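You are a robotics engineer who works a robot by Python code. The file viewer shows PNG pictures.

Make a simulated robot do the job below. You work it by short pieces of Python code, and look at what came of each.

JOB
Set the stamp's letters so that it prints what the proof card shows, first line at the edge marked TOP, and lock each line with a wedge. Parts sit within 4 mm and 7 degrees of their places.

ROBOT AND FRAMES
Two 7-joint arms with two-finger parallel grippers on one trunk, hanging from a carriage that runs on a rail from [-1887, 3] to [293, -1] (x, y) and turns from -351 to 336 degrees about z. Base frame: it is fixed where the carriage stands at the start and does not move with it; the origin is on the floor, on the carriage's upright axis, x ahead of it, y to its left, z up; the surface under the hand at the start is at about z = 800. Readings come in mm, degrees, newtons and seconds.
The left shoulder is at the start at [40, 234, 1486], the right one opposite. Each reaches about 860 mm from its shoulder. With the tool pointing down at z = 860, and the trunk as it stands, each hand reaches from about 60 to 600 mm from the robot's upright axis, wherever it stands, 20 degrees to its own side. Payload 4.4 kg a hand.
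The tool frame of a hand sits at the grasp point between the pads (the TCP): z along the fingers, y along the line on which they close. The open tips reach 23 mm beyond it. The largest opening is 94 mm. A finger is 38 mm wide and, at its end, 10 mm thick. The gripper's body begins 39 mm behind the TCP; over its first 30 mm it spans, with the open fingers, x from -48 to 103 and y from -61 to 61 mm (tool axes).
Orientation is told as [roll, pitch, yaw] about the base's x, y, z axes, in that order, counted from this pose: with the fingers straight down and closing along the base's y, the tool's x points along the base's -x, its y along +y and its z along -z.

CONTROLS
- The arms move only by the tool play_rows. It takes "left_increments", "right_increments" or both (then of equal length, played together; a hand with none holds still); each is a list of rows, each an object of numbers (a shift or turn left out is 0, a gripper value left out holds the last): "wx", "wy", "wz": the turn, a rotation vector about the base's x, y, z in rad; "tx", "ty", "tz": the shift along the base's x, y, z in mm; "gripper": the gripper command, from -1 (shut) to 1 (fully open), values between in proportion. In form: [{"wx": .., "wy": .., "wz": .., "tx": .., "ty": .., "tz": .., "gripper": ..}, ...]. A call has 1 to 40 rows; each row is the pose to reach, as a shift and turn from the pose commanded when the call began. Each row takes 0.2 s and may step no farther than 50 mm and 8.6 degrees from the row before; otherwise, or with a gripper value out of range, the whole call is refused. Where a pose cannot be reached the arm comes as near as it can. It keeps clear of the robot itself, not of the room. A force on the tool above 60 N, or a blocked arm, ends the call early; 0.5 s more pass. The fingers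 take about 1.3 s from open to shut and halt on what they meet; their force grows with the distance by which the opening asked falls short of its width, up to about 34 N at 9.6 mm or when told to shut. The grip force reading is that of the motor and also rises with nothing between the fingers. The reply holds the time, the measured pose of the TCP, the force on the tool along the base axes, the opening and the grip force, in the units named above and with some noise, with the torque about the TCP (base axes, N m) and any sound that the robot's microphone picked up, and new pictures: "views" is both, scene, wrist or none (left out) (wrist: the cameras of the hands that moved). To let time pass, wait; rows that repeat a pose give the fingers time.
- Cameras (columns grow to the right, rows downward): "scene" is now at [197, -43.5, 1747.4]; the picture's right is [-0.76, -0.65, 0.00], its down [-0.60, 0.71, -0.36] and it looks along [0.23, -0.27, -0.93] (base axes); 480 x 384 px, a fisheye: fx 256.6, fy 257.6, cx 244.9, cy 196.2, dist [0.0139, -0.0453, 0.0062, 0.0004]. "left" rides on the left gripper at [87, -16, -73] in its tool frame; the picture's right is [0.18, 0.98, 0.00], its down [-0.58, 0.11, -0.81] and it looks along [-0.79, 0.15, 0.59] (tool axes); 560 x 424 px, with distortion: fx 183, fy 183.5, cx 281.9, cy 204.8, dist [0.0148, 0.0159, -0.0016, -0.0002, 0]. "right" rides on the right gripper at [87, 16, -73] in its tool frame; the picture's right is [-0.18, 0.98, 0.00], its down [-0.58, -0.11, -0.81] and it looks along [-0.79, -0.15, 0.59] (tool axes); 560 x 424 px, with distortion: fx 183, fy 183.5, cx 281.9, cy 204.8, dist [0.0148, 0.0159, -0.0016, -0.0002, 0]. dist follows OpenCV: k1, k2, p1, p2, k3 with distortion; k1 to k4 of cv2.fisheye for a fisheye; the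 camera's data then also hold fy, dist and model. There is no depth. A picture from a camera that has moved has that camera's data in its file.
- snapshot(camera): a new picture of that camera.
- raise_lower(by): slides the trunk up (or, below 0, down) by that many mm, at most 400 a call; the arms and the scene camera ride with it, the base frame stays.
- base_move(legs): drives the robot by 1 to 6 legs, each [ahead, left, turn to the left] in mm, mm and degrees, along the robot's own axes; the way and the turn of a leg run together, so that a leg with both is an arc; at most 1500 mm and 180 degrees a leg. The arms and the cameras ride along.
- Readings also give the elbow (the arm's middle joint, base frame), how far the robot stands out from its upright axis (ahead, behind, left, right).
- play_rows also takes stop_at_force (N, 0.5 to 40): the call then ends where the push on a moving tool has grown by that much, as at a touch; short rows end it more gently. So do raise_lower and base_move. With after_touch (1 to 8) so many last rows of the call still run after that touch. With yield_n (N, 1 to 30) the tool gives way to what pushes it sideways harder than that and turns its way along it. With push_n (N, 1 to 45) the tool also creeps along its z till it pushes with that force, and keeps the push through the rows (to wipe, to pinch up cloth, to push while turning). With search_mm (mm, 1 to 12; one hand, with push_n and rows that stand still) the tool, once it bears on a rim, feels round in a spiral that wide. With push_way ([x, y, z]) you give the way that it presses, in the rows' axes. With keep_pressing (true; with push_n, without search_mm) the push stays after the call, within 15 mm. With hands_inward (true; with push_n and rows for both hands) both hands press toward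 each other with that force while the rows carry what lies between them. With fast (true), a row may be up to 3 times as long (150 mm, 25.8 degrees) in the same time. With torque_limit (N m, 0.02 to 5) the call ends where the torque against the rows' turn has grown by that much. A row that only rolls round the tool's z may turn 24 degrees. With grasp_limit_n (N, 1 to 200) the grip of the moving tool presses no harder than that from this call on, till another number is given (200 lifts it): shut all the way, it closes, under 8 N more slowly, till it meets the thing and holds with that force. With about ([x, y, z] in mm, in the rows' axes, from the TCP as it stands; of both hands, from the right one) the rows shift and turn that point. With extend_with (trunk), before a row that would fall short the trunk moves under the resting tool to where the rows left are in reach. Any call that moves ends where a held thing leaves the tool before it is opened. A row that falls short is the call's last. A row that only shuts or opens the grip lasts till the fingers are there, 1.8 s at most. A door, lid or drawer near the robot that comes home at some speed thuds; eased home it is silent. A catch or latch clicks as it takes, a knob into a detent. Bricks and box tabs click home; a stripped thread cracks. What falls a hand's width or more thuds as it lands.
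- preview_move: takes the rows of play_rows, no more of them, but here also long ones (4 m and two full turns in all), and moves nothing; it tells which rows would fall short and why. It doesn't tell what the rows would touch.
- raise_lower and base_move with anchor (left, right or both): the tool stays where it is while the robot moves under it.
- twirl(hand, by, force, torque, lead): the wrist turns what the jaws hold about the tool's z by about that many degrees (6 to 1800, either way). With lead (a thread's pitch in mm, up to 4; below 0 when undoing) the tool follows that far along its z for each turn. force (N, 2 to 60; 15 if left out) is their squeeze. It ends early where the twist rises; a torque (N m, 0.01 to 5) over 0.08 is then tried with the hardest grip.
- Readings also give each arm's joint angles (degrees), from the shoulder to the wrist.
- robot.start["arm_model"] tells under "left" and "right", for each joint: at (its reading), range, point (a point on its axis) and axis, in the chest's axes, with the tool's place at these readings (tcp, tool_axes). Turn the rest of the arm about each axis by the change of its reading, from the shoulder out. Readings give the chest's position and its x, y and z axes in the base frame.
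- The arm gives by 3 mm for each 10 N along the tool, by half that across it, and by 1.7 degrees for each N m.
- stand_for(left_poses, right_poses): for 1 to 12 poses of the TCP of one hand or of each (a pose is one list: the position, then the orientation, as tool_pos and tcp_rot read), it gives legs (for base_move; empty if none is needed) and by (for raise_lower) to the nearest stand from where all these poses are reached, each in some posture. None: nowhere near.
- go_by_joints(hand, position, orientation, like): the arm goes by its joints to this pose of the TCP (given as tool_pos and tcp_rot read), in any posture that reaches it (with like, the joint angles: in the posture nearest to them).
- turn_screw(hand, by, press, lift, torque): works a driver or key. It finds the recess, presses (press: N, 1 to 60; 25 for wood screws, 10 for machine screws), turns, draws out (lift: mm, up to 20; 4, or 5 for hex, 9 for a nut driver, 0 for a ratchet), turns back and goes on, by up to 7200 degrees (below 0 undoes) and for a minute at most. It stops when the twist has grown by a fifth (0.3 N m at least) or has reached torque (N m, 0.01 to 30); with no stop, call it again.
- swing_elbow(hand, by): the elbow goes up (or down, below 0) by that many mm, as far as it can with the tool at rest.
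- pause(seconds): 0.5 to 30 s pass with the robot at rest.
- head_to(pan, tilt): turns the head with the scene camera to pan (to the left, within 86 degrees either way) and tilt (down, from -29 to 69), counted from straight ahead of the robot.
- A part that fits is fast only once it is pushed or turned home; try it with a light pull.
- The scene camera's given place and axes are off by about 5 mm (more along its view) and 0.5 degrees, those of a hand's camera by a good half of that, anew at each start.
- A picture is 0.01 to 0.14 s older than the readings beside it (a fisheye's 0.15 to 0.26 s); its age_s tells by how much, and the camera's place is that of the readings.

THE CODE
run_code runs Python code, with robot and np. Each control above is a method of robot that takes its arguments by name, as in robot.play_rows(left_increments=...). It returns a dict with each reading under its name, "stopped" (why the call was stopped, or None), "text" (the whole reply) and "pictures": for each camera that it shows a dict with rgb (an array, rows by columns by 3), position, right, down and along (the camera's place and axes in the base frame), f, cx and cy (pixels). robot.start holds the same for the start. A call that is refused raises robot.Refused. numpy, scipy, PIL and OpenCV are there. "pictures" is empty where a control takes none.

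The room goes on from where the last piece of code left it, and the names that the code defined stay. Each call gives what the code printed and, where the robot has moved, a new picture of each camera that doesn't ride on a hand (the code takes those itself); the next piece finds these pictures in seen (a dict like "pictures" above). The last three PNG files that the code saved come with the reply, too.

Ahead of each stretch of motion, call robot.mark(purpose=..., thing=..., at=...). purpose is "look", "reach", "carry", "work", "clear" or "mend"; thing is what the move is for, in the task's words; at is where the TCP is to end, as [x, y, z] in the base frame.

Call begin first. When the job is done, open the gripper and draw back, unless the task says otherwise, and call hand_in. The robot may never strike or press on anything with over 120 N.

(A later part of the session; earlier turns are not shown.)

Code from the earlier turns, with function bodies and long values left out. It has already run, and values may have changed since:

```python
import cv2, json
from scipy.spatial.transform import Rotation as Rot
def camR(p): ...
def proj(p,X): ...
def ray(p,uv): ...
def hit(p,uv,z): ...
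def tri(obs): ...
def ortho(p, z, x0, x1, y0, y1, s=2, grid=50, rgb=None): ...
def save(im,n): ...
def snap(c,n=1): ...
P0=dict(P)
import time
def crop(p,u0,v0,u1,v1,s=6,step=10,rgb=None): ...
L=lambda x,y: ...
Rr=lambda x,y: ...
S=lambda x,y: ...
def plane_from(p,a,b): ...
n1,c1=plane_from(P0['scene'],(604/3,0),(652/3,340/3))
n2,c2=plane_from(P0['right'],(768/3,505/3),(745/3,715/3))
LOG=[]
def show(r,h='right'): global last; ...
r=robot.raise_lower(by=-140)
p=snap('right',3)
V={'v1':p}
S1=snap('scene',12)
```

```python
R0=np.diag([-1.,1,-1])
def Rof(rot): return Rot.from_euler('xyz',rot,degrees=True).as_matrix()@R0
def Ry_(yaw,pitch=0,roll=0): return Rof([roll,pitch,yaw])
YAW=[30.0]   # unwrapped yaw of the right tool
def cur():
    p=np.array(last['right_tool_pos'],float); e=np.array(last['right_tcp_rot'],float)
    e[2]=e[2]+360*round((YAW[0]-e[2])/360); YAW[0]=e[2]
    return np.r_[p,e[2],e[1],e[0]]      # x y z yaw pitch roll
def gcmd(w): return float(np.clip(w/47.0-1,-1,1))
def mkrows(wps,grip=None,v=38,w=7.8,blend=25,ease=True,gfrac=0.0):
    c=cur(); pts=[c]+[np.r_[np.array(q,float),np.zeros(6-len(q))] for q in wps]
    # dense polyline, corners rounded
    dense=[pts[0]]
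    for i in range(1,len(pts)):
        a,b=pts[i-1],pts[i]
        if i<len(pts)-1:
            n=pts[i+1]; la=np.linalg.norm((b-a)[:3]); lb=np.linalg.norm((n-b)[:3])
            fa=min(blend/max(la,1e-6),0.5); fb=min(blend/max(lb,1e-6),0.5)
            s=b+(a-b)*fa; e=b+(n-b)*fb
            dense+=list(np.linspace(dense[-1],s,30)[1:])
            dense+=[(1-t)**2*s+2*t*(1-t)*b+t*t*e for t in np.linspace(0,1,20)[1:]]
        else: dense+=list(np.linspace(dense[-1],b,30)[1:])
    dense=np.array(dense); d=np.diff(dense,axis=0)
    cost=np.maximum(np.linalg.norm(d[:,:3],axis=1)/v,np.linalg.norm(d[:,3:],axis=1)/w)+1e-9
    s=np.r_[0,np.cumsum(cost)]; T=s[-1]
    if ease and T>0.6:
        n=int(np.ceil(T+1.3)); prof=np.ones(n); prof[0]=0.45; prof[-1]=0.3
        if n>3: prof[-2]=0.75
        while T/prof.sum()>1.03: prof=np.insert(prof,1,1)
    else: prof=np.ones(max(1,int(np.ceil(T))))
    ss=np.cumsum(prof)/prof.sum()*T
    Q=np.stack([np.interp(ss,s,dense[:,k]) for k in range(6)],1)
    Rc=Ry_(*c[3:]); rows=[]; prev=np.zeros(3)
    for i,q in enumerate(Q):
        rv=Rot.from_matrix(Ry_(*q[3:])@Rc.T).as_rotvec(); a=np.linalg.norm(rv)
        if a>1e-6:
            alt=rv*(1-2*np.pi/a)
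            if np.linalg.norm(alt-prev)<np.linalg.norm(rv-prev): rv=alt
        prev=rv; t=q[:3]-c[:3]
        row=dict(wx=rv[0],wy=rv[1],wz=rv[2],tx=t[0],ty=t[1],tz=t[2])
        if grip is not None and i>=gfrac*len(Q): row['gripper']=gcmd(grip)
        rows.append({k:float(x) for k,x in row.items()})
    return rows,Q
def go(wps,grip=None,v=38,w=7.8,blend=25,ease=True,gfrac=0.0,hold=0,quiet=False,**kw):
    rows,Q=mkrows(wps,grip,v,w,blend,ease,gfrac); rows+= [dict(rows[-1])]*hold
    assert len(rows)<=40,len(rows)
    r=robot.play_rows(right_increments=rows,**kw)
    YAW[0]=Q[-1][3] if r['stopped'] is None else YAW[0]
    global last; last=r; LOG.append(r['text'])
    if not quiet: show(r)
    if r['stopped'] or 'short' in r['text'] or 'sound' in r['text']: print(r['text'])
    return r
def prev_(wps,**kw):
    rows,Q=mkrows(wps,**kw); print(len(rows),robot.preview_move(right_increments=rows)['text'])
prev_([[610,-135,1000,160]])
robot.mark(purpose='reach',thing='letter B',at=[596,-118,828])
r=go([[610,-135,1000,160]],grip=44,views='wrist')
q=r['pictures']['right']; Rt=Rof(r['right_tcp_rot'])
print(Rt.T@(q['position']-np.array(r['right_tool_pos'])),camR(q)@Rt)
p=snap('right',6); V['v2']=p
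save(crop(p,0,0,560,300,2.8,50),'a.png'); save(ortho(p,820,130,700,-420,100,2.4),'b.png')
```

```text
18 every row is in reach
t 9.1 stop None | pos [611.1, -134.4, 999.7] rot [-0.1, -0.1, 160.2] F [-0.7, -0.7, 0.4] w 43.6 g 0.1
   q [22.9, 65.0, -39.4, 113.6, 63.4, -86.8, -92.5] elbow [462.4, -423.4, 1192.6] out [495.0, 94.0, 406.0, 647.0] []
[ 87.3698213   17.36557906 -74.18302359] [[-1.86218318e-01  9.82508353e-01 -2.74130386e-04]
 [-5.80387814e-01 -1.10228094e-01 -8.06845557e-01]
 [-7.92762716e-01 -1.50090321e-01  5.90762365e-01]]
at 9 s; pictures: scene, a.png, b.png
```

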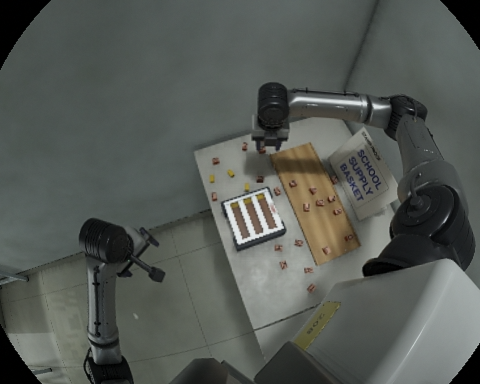

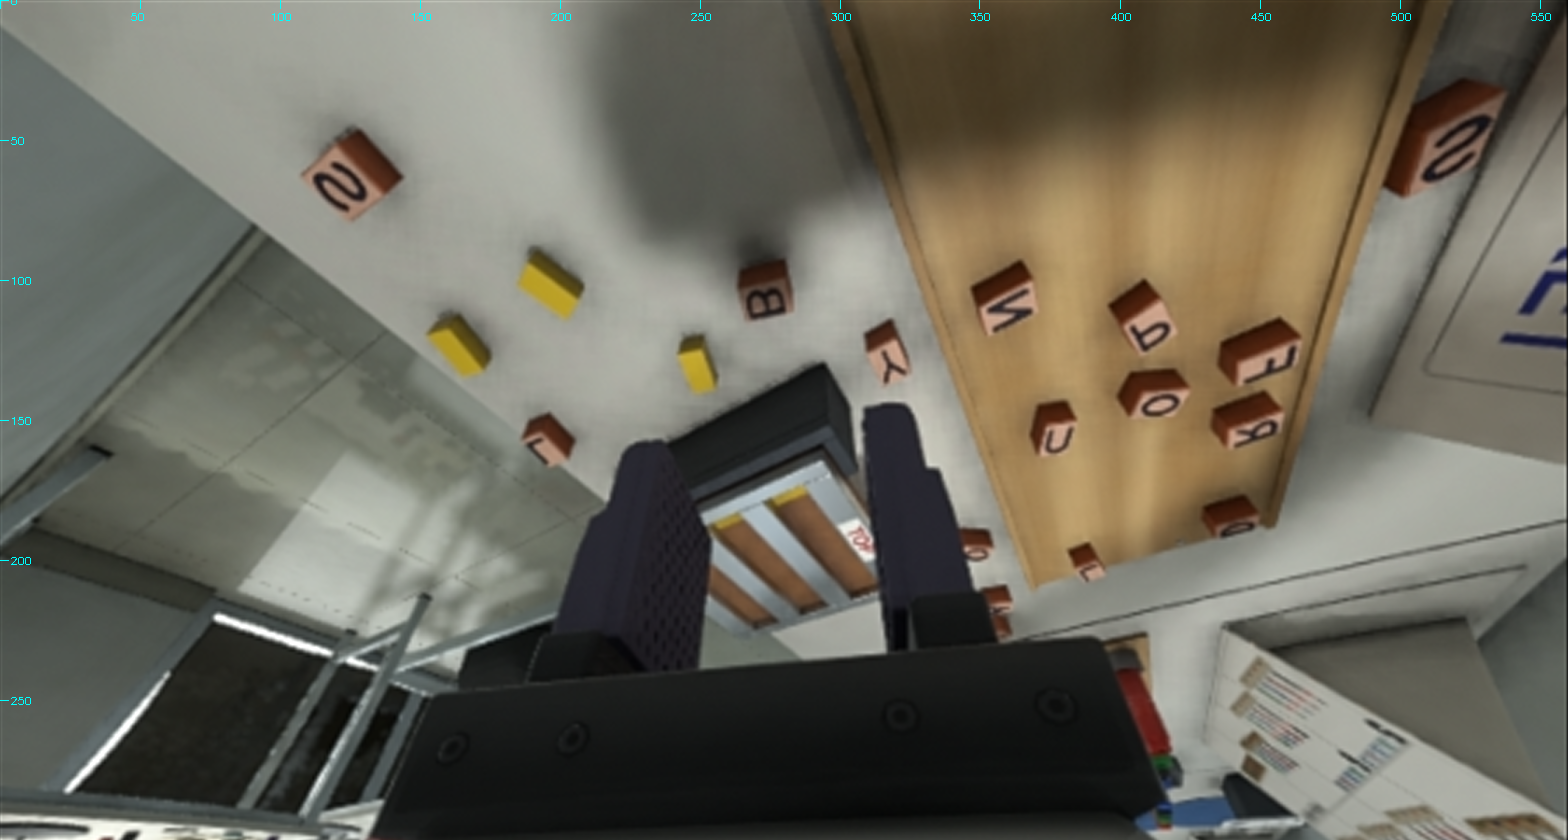

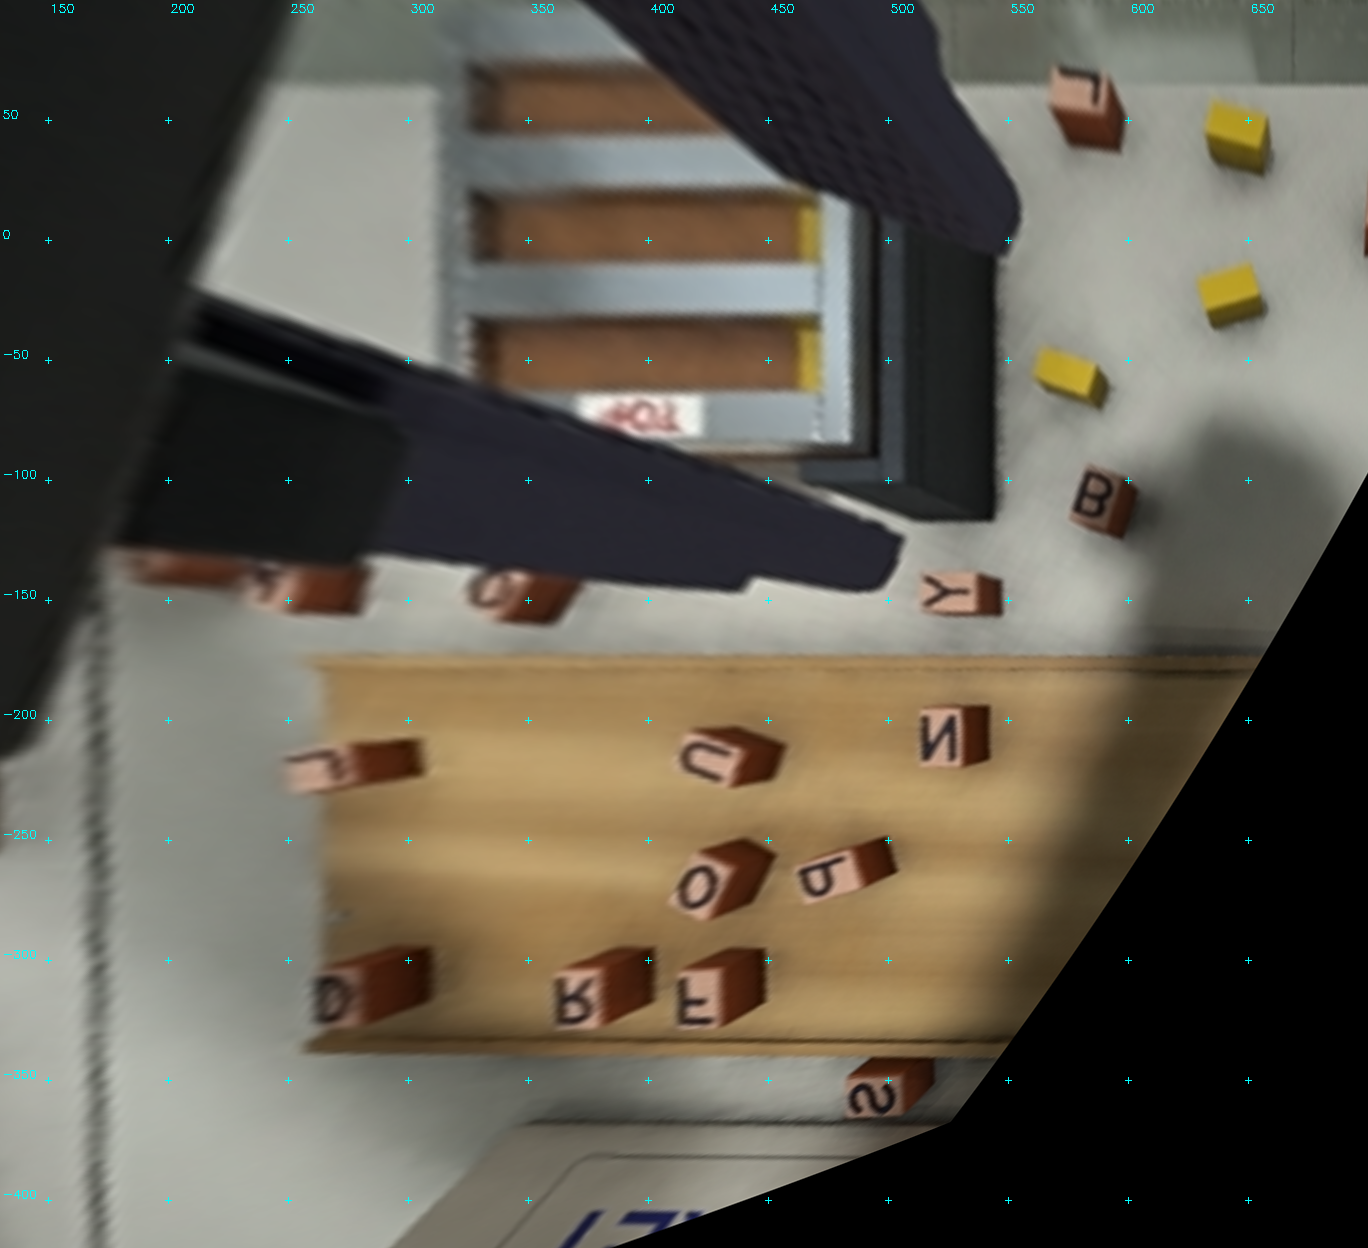

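```python
ps=[robot.snapshot(camera='right') for i in range(16)]
print(ps[0]['text'],ps[0]['taken'])
A=np.array([np.r_[q['pictures']['right']['position'],q['pictures']['right']['right'],q['pictures']['right']['along']] for q in ps]); print(A.mean(0),A.std(0)); print(A[:5])
print(last['text'])
p=V['v2']
save(crop(p,95,30,335,240,6.5,10),'a.png'); save(crop(p,300,10,560,230,6,10),'b.png'); save(crop(V['v1'],150,0,480,160,5,10),'c.png')
```

```text
taken 
[ 6.8750e+02 -1.8050e+02  1.0737e+03 -5.0800e-01 -8.6130e-01 -1.1000e-03
 -6.9570e-01  4.1110e-01 -5.8910e-01] [0.00000000e+00 0.00000000e+00 2.27373675e-13 0.00000000e+00
 0.00000000e+00 0.00000000e+00 2.22044605e-16 1.66533454e-16
 1.11022302e-16]
[[ 6.8750e+02 -1.8050e+02  1.0737e+03 -5.0800e-01 -8.6130e-01 -1.1000e-03
  -6.9570e-01  4.1110e-01 -5.8910e-01]
 [ 6.8750e+02 -1.8050e+02  1.0737e+03 -5.0800e-01 -8.6130e-01 -1.1000e-03
  -6.9570e-01  4.1110e-01 -5.8910e-01]
 [ 6.8750e+02 -1.8050e+02  1.0737e+03 -5.0800e-01 -8.6130e-01 -1.1000e-03
  -6.9570e-01  4.1110e-01 -5.8910e-01]
 [ 6.8750e+02 -1.8050e+02  1.0737e+03 -5.0800e-01 -8.6130e-01 -1.1000e-03
  -6.9570e-01  4.1110e-01 -5.8910e-01]
 [ 6.8750e+02 -1.8050e+02  1.0737e+03 -5.0800e-01 -8.6130e-01 -1.1000e-03
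  -6.9570e-01  4.1110e-01 -5.8910e-01]]
time_s: 9.1
left_tool_pos: [413.3, 282.7, 1026.9]
left_tcp_rot: [0.0, 0.0, 30.0]
left_contact_force: [1.1, 0.2, -0.4]
left_ft_torque: [-0.02, 0.0, -0.02]
left_grip_width: 94.0
left_grasp_force: 0.1
left_joint angles: [38.8, 18.7, -51.8, 108.3, 45.3, -114.3, 62.5]
left_elbow: [146.7, 425.8, 1075.5]
right_tool_pos: [611.1, -134.4, 999.7]
right_tcp_rot: [-0.1, -0.1, 160.2]
right_contact_force: [-0.7, -0.7, 0.4]
right_ft_torque: [0.02, 0.01, 0.02]
right_grip_width: 43.6
right_grasp_force: 0.1
right_joint angles: [22.9, 65.0, -39.4, 113.6, 63.4, -86.8, -92.5]
right_elbow: [462.4, -423.4, 1192.6]
right joints allow a turn about the tool's z of: [280.0, -80.0]
trunk travel left (down, up): [-483.0, 287.0]
robot x, y, heading: [69.3, 2.0, 30.0]
stands out: [495.0, 94.0, 406.0, 647.0]
chest position: [65.7, -0.7, 1345.1]
chest axes: [[0.8658, 0.5004, 0.0001], [-0.5004, 0.8658, 0.0], [-0.0001, 0.0, 1.0]]
head pan, tilt: [-49.6, 68.8]
at 9 s; pictures: a.png, b.png, c.png
```

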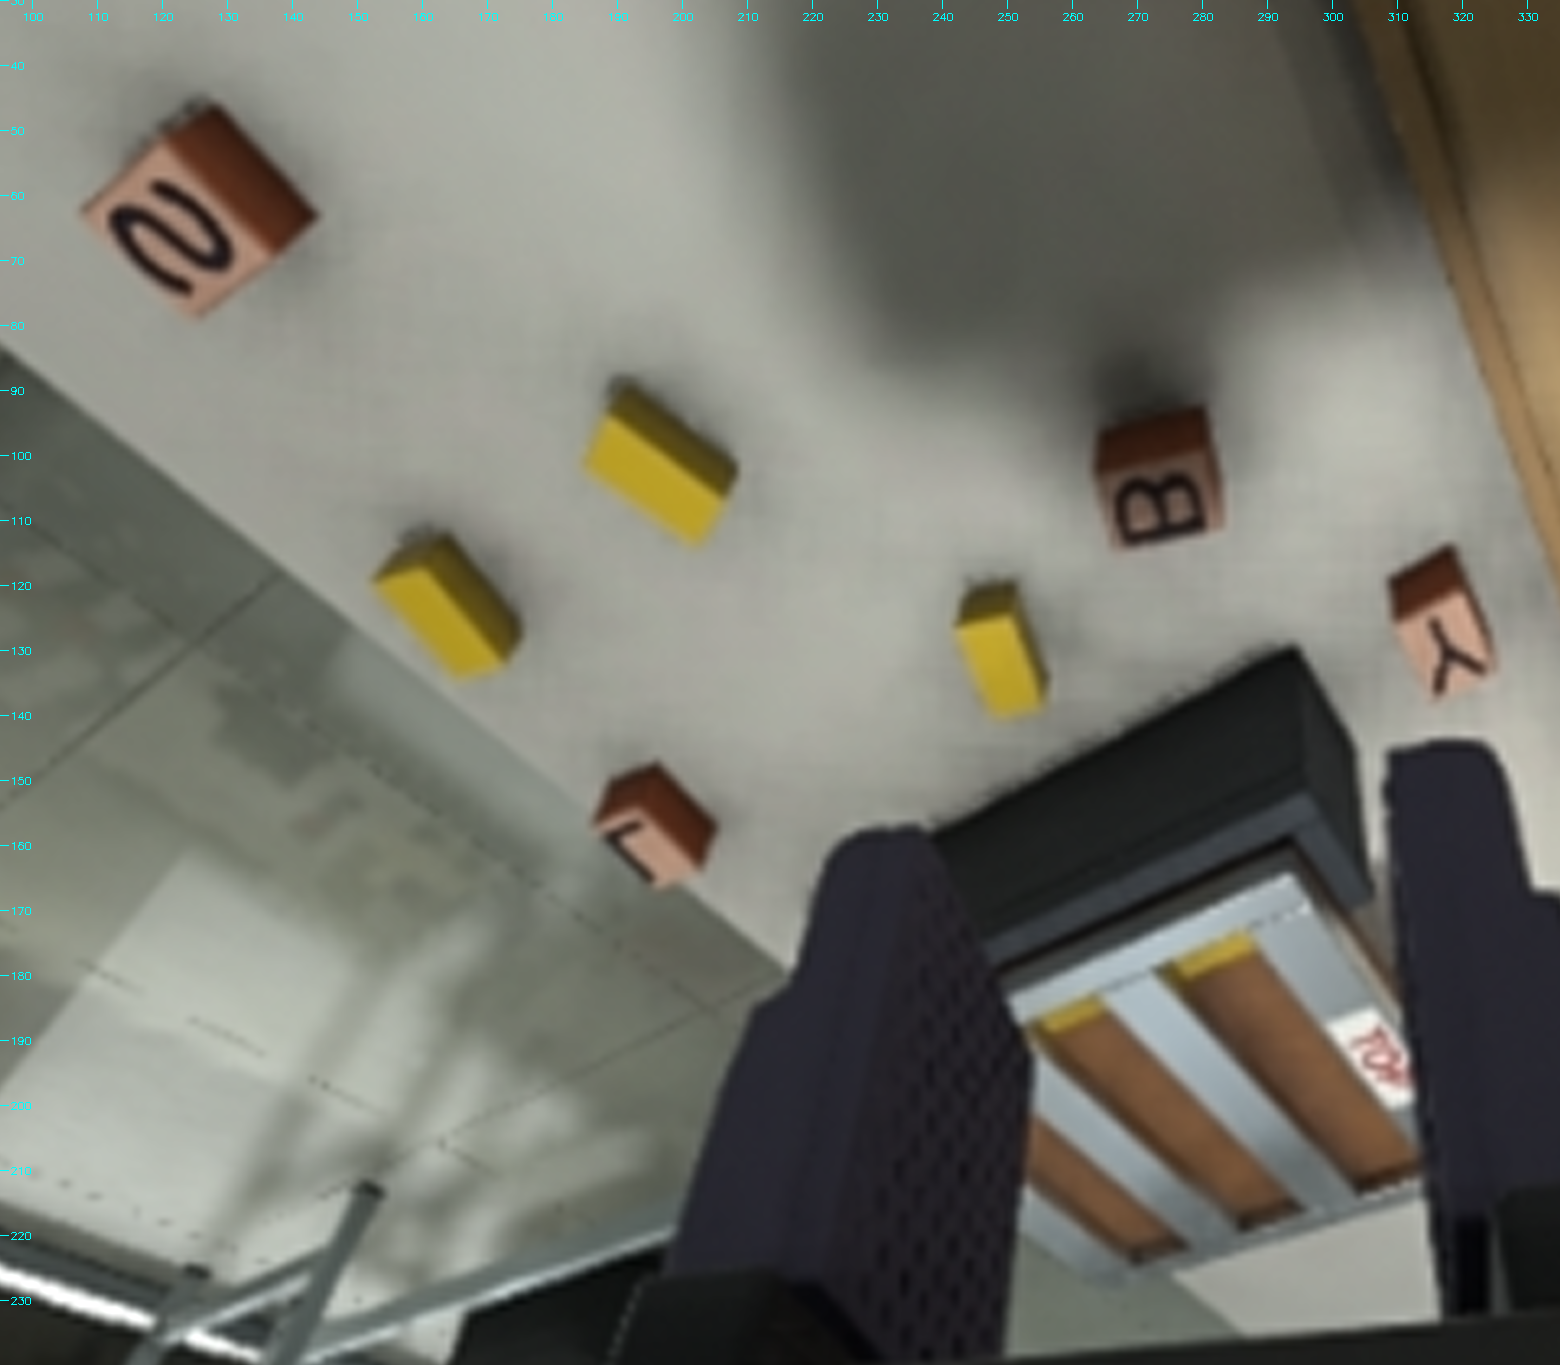

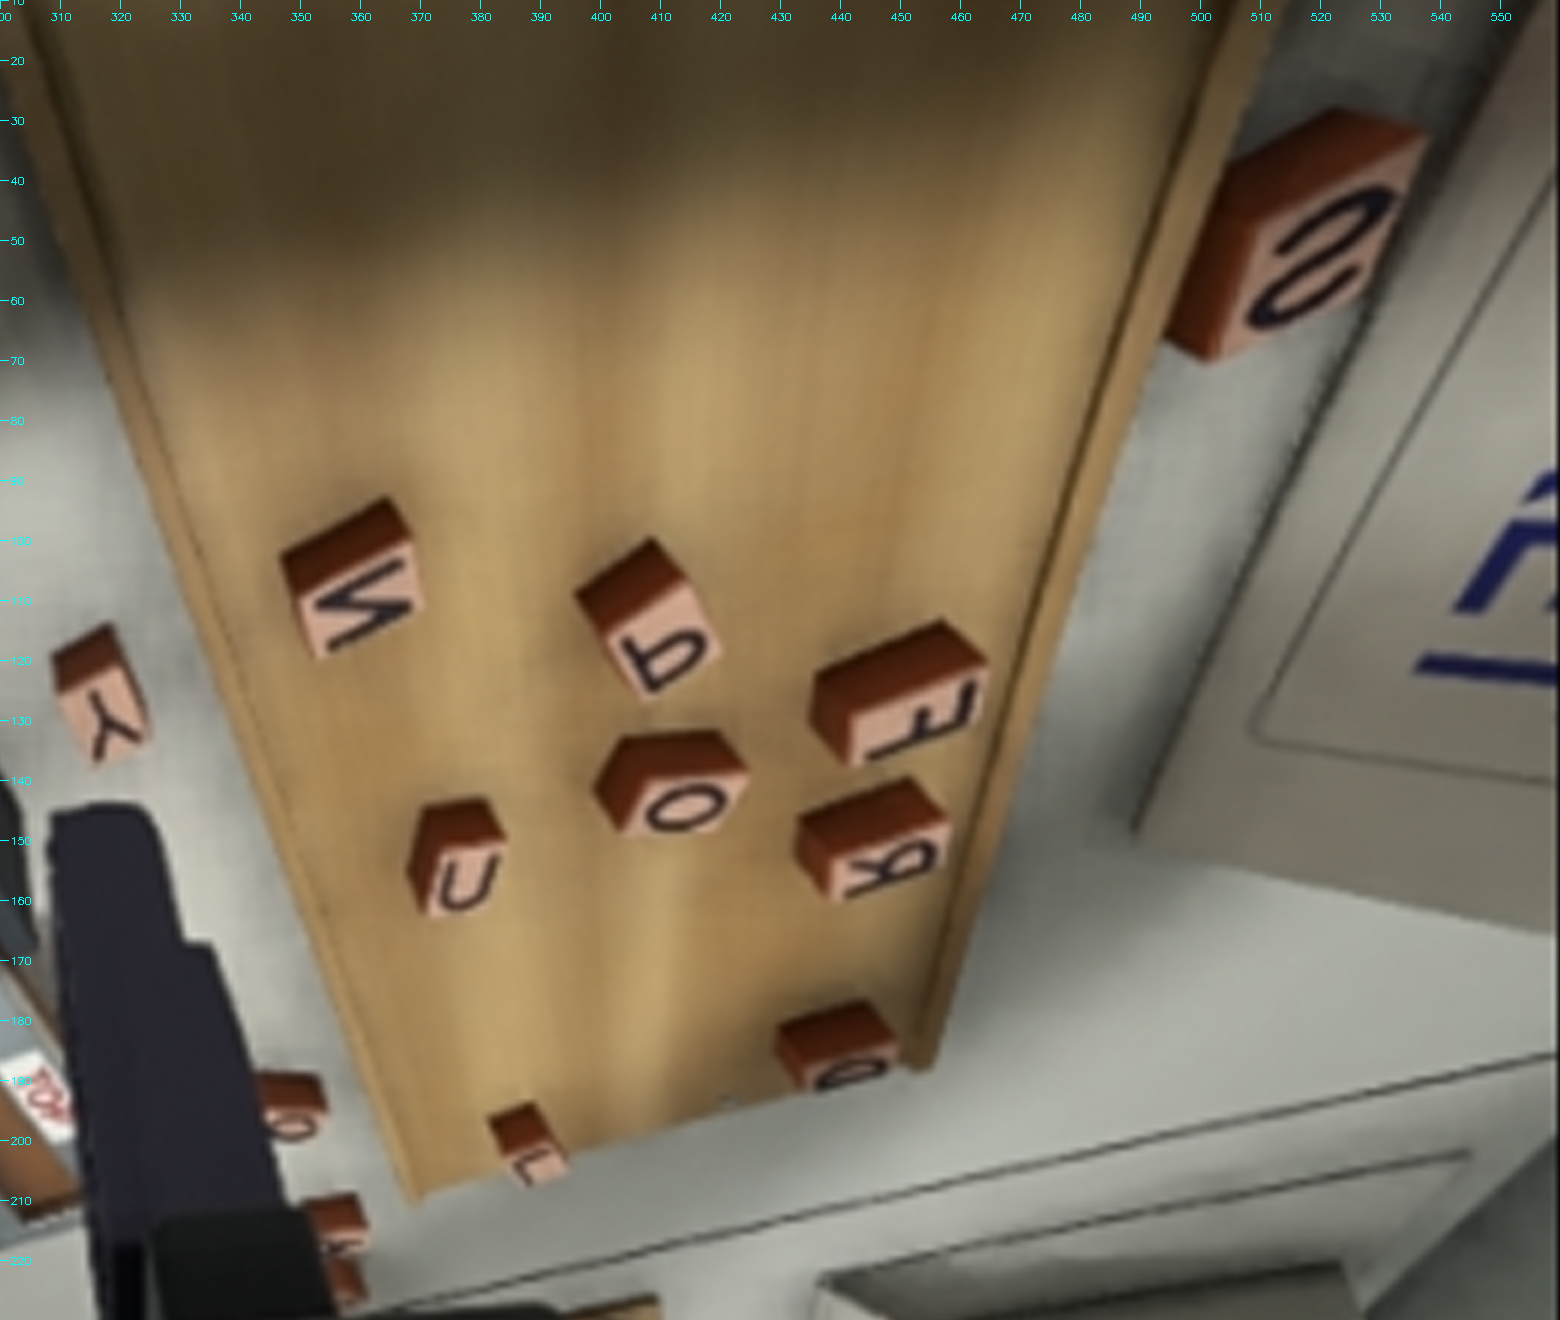

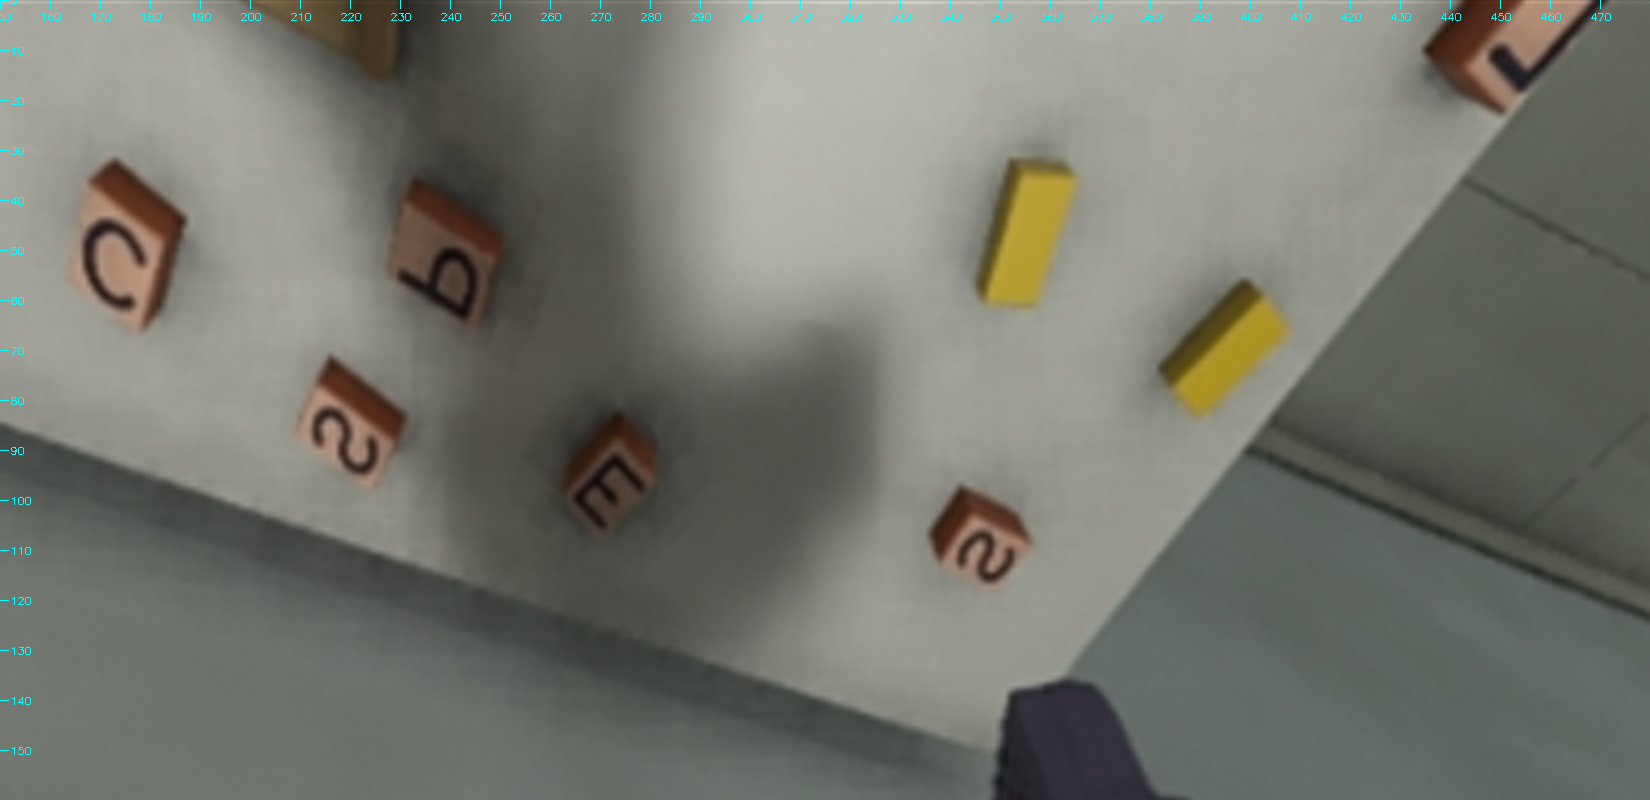

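```python
from scipy.optimize import least_squares
from scipy.special import ndtr
from scipy.sparse import lil_matrix
def fixcam(p,m):
    # m: shift (mm) and turn (deg) in the camera's own axes
    q=dict(p); R=camR(p); q['position']=np.asarray(p['position'])+R.T@m[:3]
    Rn=Rot.from_rotvec(np.radians(m[3:6])).as_matrix().T@R
    q['right'],q['down'],q['along']=Rn; return q
SG=np.array([[-1,-1],[1,-1],[1,1],[-1,1]],float)
def corners(x,y,z0,az,l,w,h):
    c,s=np.cos(np.radians(az)),np.sin(np.radians(az))
    xy=SG*[l/2,w/2]@np.array([[c,s],[-s,c]])+[x,y]
    return np.r_[np.c_[xy,np.full(4,z0)],np.c_[xy,np.full(4,z0+h)]]
FACES=[[4,5,6,7],[0,1,5,4],[1,2,6,5],[2,3,7,6],[3,0,4,7]]
def sdpoly(pts,px):
    a=pts;b=np.roll(pts,-1,0);e=b-a;n=np.c_[e[:,1],-e[:,0]]/np.maximum(np.linalg.norm(e,axis=1,keepdims=True),1e-9)
    area=np.sum(a[:,0]*b[:,1]-a[:,1]*b[:,0])
    if area>0:n=-n
    return px@n.T-np.sum(a*n,1)   # positive inside
def visf(p,C):
    out=[]
    for i,f in enumerate(FACES):
        n=np.cross(C[f[1]]-C[f[0]],C[f[2]]-C[f[1]]); n/=np.linalg.norm(n); v=p['position']-C[f].mean(0)
        if n@v/np.linalg.norm(v)>0.02: out.append(i)
    return out
def gripmask(p):
    if '_gm' not in p:
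        a=cv2.GaussianBlur(p['rgb'].astype(np.float32),(0,0),0.8)
        m=((a[...,2]>a[...,0]-1)&(a.max(2)<100))|((a.max(2)<55)&(np.abs(a[...,0]-a[...,2])<8))
        m=cv2.morphologyEx(m.astype(np.uint8),cv2.MORPH_OPEN,np.ones((7,7),np.uint8))
        p['_gm']=cv2.dilate(m,np.ones((5,5),np.uint8))>0
    return p['_gm']
class Patch:
    def __init__(s,p,pc,C,band=3.5,glyph=True,mask=None):
        uv=proj(pc,C); s.ok=False; s.glyph=glyph
        if not np.all(np.isfinite(uv)): return
        H,W=p['rgb'].shape[:2]; u0,v0=np.floor(uv.min(0)-band-1).astype(int); u1,v1=np.ceil(uv.max(0)+band+1).astype(int)
        if u1<0 or v1<0 or u0>W or v0>H or u1-u0>220 or v1-v0>220: return
        U,Vv=np.meshgrid(np.arange(u0,u1+1),np.arange(v0,v1+1)); px=np.c_[U.ravel(),Vv.ravel()].astype(float)
        hull=cv2.convexHull(uv.astype(np.float32))[:,0].astype(float)
        px=px[sdpoly(hull,px).min(1)>-band]; n0=len(px)
        px=px[(px[:,0]>=0)&(px[:,0]<W)&(px[:,1]>=0)&(px[:,1]<H)]; ii=px.astype(int)
        gm=gripmask(p) if mask is None else mask
        px=px[~gm[ii[:,1],ii[:,0]]]; ii=px.astype(int); s.frac=len(px)/n0
        if s.frac<0.45: return
        s.px=px; s.I=p['rgb'][ii[:,1],ii[:,0]].astype(float); s.f=visf(pc,C); s.ok=True
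        s.n=(px-px.mean(0))/px.std(0); s.w=np.ones(len(px))
        top=C[4:]; e1=top[1]-top[0]; e2=top[3]-top[0]; ins=top-SG[:,:1]*e1/np.linalg.norm(e1)*1.6-SG[:,1:]*e2/np.linalg.norm(e2)*1.6
        s.gl=(sdpoly(proj(pc,np.r_[ins]),px).min(1)>-0.6) if glyph else np.zeros(len(px),bool)
        if glyph: s.gl|=sdpoly(proj(pc,ins+[0,0,1.0]),px).min(1)>-0.6
    def res(s,pc,C,sig,upd=False):
        uv=proj(pc,C); cov=[np.prod(ndtr(sdpoly(uv[FACES[i]],s.px)/sig),1) for i in s.f]
        hull=cv2.convexHull(uv.astype(np.float32),returnPoints=False)[:,0]
        tot=np.sum(cov,0); bg=np.clip(1-tot,0,1)
        A=np.c_[np.array(cov).T,bg,bg*s.n[:,0],bg*s.n[:,1],bg*s.n[:,0]**2,bg*s.n[:,1]**2,bg*s.n[:,0]*s.n[:,1]]
        w=s.w*np.where(s.gl,0.0,1)
        if s.glyph:
            lum=s.I.sum(1); w=np.where(s.gl&(lum>np.percentile(lum[s.gl],60)),s.w*0.7,w) if s.gl.sum()>5 else w
        Aw=A*w[:,None]; co=np.linalg.solve(Aw.T@Aw+1e-3*np.eye(A.shape[1]),Aw.T@(s.I*w[:,None]))
        r=s.I-A@co
        if s.glyph and s.f[0]==0:
            d=co[0]-np.array([25,20,30.]); d/=np.linalg.norm(d); k=np.minimum(r@d,0)*s.gl; r=r-k[:,None]*d
        l=r.mean(1,keepdims=True); r=(r-l)*2.0+l*np.where(bg>0.8,0.5,1)[:,None]
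        if upd: s.w=1/np.sqrt(1+(np.linalg.norm(r,axis=1)/30)**2)
        s.co=co
        return (r*s.w[:,None]).ravel()/20
OB={'B':[587,-112,-110,0],'Y':[525,-152,180,0],'N':[532,-212,90,1],'P1':[487,-267,196,1],'U':[441,-218,-22,1],'O1':[438,-270,60,1],
'F':[437,-315,-90,1],'R':[389,-315,-90,1],'G':[292,-315,90,1],'L2':[283,-223,7,1],'S3':[497,-360,0,0],'L1':[580,55,175,0],'S1':[710,10,88,0],
'E':[732,-110,-25,0],'P2':[698,-165,87,0],'S2':[746,-187,76,0],'C':[725,-242,-20,0],'W1':[577,-57,-17,0],'W2':[642,-26,17,0],'W3':[646,42,-14,0]}
DIM={'l':24.,'w':16.,'h':20.,'wl':23.,'ww':12.,'wh':15.,'z0':800.,'z1':804.}
def boxof(n,o=None,D=None):
    o=OB[n] if o is None else o; D=DIM if D is None else D
    z=D['z1'] if o[3] else D['z0']
    return corners(o[0],o[1],z,o[2],*( (D['wl'],D['ww'],D['wh']) if n[0]=='W' else (D['l'],D['w'],D['h'])))
def drawbox(im,pc,C,u0,v0,s,col=(0,255,0)):
    uv=(proj(pc,C)-[u0,v0])*s
    if not np.all(np.isfinite(uv)) or np.abs(uv).max()>1e5: return
    for i in visf(pc,C): cv2.polylines(im,[np.round(uv[FACES[i]]*8).astype(np.int32)],True,col,1,cv2.LINE_AA,3)
V['v0']=P0['right']; V['l0']=P0['left']
MNT={'r':np.zeros(6),'l':np.zeros(6)}; DV={}
def cam(k): return fixcam(fixcam(V[k],MNT['l' if k[0]=='l' else 'r']),DV.get(k,np.zeros(6)))
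def over(k,u0,v0,u1,v1,s,names=None):
    im=crop(V[k],u0,v0,u1,v1,s,20); pc=cam(k)
    for n in (names or OB): drawbox(im,pc,boxof(n),u0,v0,s)
    return im
def BA(pairs,sigs,dimfree=True,mntfree=True,vsig=(0.3,0.04)):
    names=sorted({n for n,k in pairs}); views=sorted({k for n,k in pairs}); dk=list(DIM)
    for sig in sigs:
        pt=[(n,k,Patch(V[k],cam(k),boxof(n),band=max(3,2.2*sig),glyph=n[0]!='W')) for n,k in pairs]; pt=[t for t in pt if t[2].ok]
        x=np.r_[MNT['r'],MNT['l'],[DIM[d] for d in dk],np.concatenate([OB[n][:3] for n in names]),np.concatenate([DV.get(k,np.zeros(6)) for k in views])].astype(float)
        no=12+len(dk); nv=no+3*len(names); x00=x.copy()
        def one(x,t,upd=False):
            n,k,pa=t; i=no+3*names.index(n); j=nv+6*views.index(k)
            pc=fixcam(fixcam(V[k],x[6:12] if k[0]=='l' else x[:6]),x[j:j+6])
            return pa.res(pc,boxof(n,list(x[i:i+3])+[OB[n][3]],dict(zip(dk,x[12:no]))),sig,upd)
        for it in range(4):
            Hs=np.zeros((len(x),len(x)));g=np.zeros(len(x));cost=0
            for t in pt:
                n,k,pa=t; one(x,t,True); r0=one(x,t); i=no+3*names.index(n); j=nv+6*views.index(k)
                idx=list(range(12,no))+[i,i+1,i+2]+list(range(j,j+6)); J=[]
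                for a in idx:
                    y=x.copy(); y[a]+=0.02; J.append((one(y,t)-r0)/0.02)
                J=np.array(J).T; J=np.c_[J,J[:,-6:]]; idx+=list(range(6,12) if k[0]=='l' else range(6))
                Hs[np.ix_(idx,idx)]+=J.T@J*0.1; g[idx]+=J.T@r0*0.1; cost+=r0@r0
            pw=np.r_[np.tile([1/3.**2]*3+[1/0.4**2]*3,2),np.zeros(nv-12),np.tile([1/vsig[0]**2]*3+[1/vsig[1]**2]*3,len(views))]
            Hs+=np.diag(pw); g+=pw*x; damp=np.full(len(x),0.02)
            if not dimfree: damp[12:no]=1e9
            if not mntfree: damp[:12]=1e9
            x=x-np.linalg.solve(Hs+np.diag(damp),g)
        MNT['r']=x[:6].copy();MNT['l']=x[6:12].copy();DIM.update(dict(zip(dk,x[12:no])))
        for i,n in enumerate(names): OB[n][:3]=list(x[no+3*i:no+3*i+3])
        for j,k in enumerate(views): DV[k]=x[nv+6*j:nv+6*j+6].copy()
        print(sig,len(pt),round(cost),MNT['r'].round(2),MNT['l'].round(2),{k:round(v,2) for k,v in DIM.items()})
PAIRS=[(n,'v0') for n in ['B','Y','N','P1','S3','S1','E','P2','W1','W2','W3']]+[(n,'v1') for n in ['S1','E','P2','S2','C','W2','W3']]+[(n,'v2') for n in ['B','Y','N','P1','U','O1','F','R','S1','W1','W2','W3','L1']]+[(n,'l0') for n in ['B','N','L1','S1','C','W1','W2','W3']]
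t0=time.time(); BA(PAIRS,[2.0,1.5],dimfree=False); BA(PAIRS,[1.2,0.9,0.75]); print(time.time()-t0)
for n in OB: print(n,np.round(OB[n],1))
print({k:v.round(2) for k,v in DV.items()})
save(over('v2',95,20,550,220,3.6),'a.png'); save(over('v1',150,0,480,130,5),'b.png'); save(over('v0',290,0,560,150,6),'c.png')
```

```text
2.0 39 15620 [ 0.46 -0.01 -0.84  0.03  0.04  0.04] [ 0.    0.59  2.12 -0.15 -0.05  0.14] {'l': np.float64(24.0), 'w': np.float64(16.0), 'h': np.float64(20.0), 'wl': np.float64(23.0), 'ww': np.float64(12.0), 'wh': np.float64(15.0), 'z0': np.float64(800.0), 'z1': np.float64(804.0)}
1.5 39 12359 [ 0.73 -0.13 -1.18  0.06  0.03  0.1 ] [-0.56  1.75  3.43 -0.18 -0.02  0.22] {'l': np.float64(24.0), 'w': np.float64(16.0), 'h': np.float64(20.0), 'wl': np.float64(23.0), 'ww': np.float64(12.0), 'wh': np.float64(15.0), 'z0': np.float64(800.0), 'z1': np.float64(804.0)}
1.2 39 10362 [ 1.22 -0.47 -1.17  0.09  0.01  0.14] [-0.41  1.8   3.66 -0.19 -0.01  0.13] {'l': np.float64(23.43), 'w': np.float64(15.73), 'h': np.float64(19.37), 'wl': np.float64(23.71), 'ww': np.float64(13.76), 'wh': np.float64(14.26), 'z0': np.float64(800.21), 'z1': np.float64(805.05)}
0.9 39 8741 [ 1.41 -0.87 -1.02  0.1   0.02  0.29] [-0.5   1.99  4.31 -0.18 -0.03  0.1 ] {'l': np.float64(23.15), 'w': np.float64(15.64), 'h': np.float64(18.75), 'wl': np.float64(23.66), 'ww': np.float64(13.65), 'wh': np.float64(14.66), 'z0': np.float64(800.57), 'z1': np.float64(807.41)}
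0.75 39 7480 [ 1.59 -1.42 -0.9   0.11  0.02  0.41] [-0.14  2.15  4.36 -0.15 -0.01  0.05] {'l': np.float64(22.98), 'w': np.float64(15.79), 'h': np.float64(18.78), 'wl': np.float64(23.67), 'ww': np.float64(13.52), 'wh': np.float64(15.31), 'z0': np.float64(800.08), 'z1': np.float64(808.2)}
29.729333639144897
B [ 587.5 -111.9 -107.6    0. ]
Y [ 526.1 -151.8  180.4    0. ]
N [ 529.8 -210.7   90.7    1. ]
P1 [ 484.9 -266.4  197.8    1. ]
U [ 434.5 -218.6  -21.5    1. ]
O1 [ 432.3 -270.1   61.6    1. ]
F [ 429.7 -315.6  -90.     1. ]
R [ 381.4 -315.   -90.6    1. ]
G [ 292 -315   90    1]
L2 [ 283 -223    7    1]
S3 [ 494.9 -360.6    2.9    0. ]
L1 [581.6  56.4 171.6   0. ]
S1 [708.7  10.4  86.5   0. ]
E [ 728.4 -108.3  -27.5    0. ]
P2 [ 693.9 -163.1   81.3    0. ]
S2 [ 741.6 -183.9   69.8    0. ]
C [ 720.9 -239.1  -18.7    0. ]
W1 [574.3 -58.3 -18.9   0. ]
W2 [642.5 -23.6  16.1   0. ]
W3 [646.   44.5 -15.9   0. ]
{'l0': array([-0.  ,  0.02,  0.04, -0.  , -0.  ,  0.  ]), 'v0': array([-0.47,  0.28, -0.27, -0.01, -0.02, -0.04]), 'v1': array([ 0.1 ,  0.45,  0.4 , -0.04, -0.01,  0.04]), 'v2': array([ 0.38, -0.75, -0.14,  0.05,  0.04,  0.01])}
at 9 s; pictures: a.png, b.png, c.png
```

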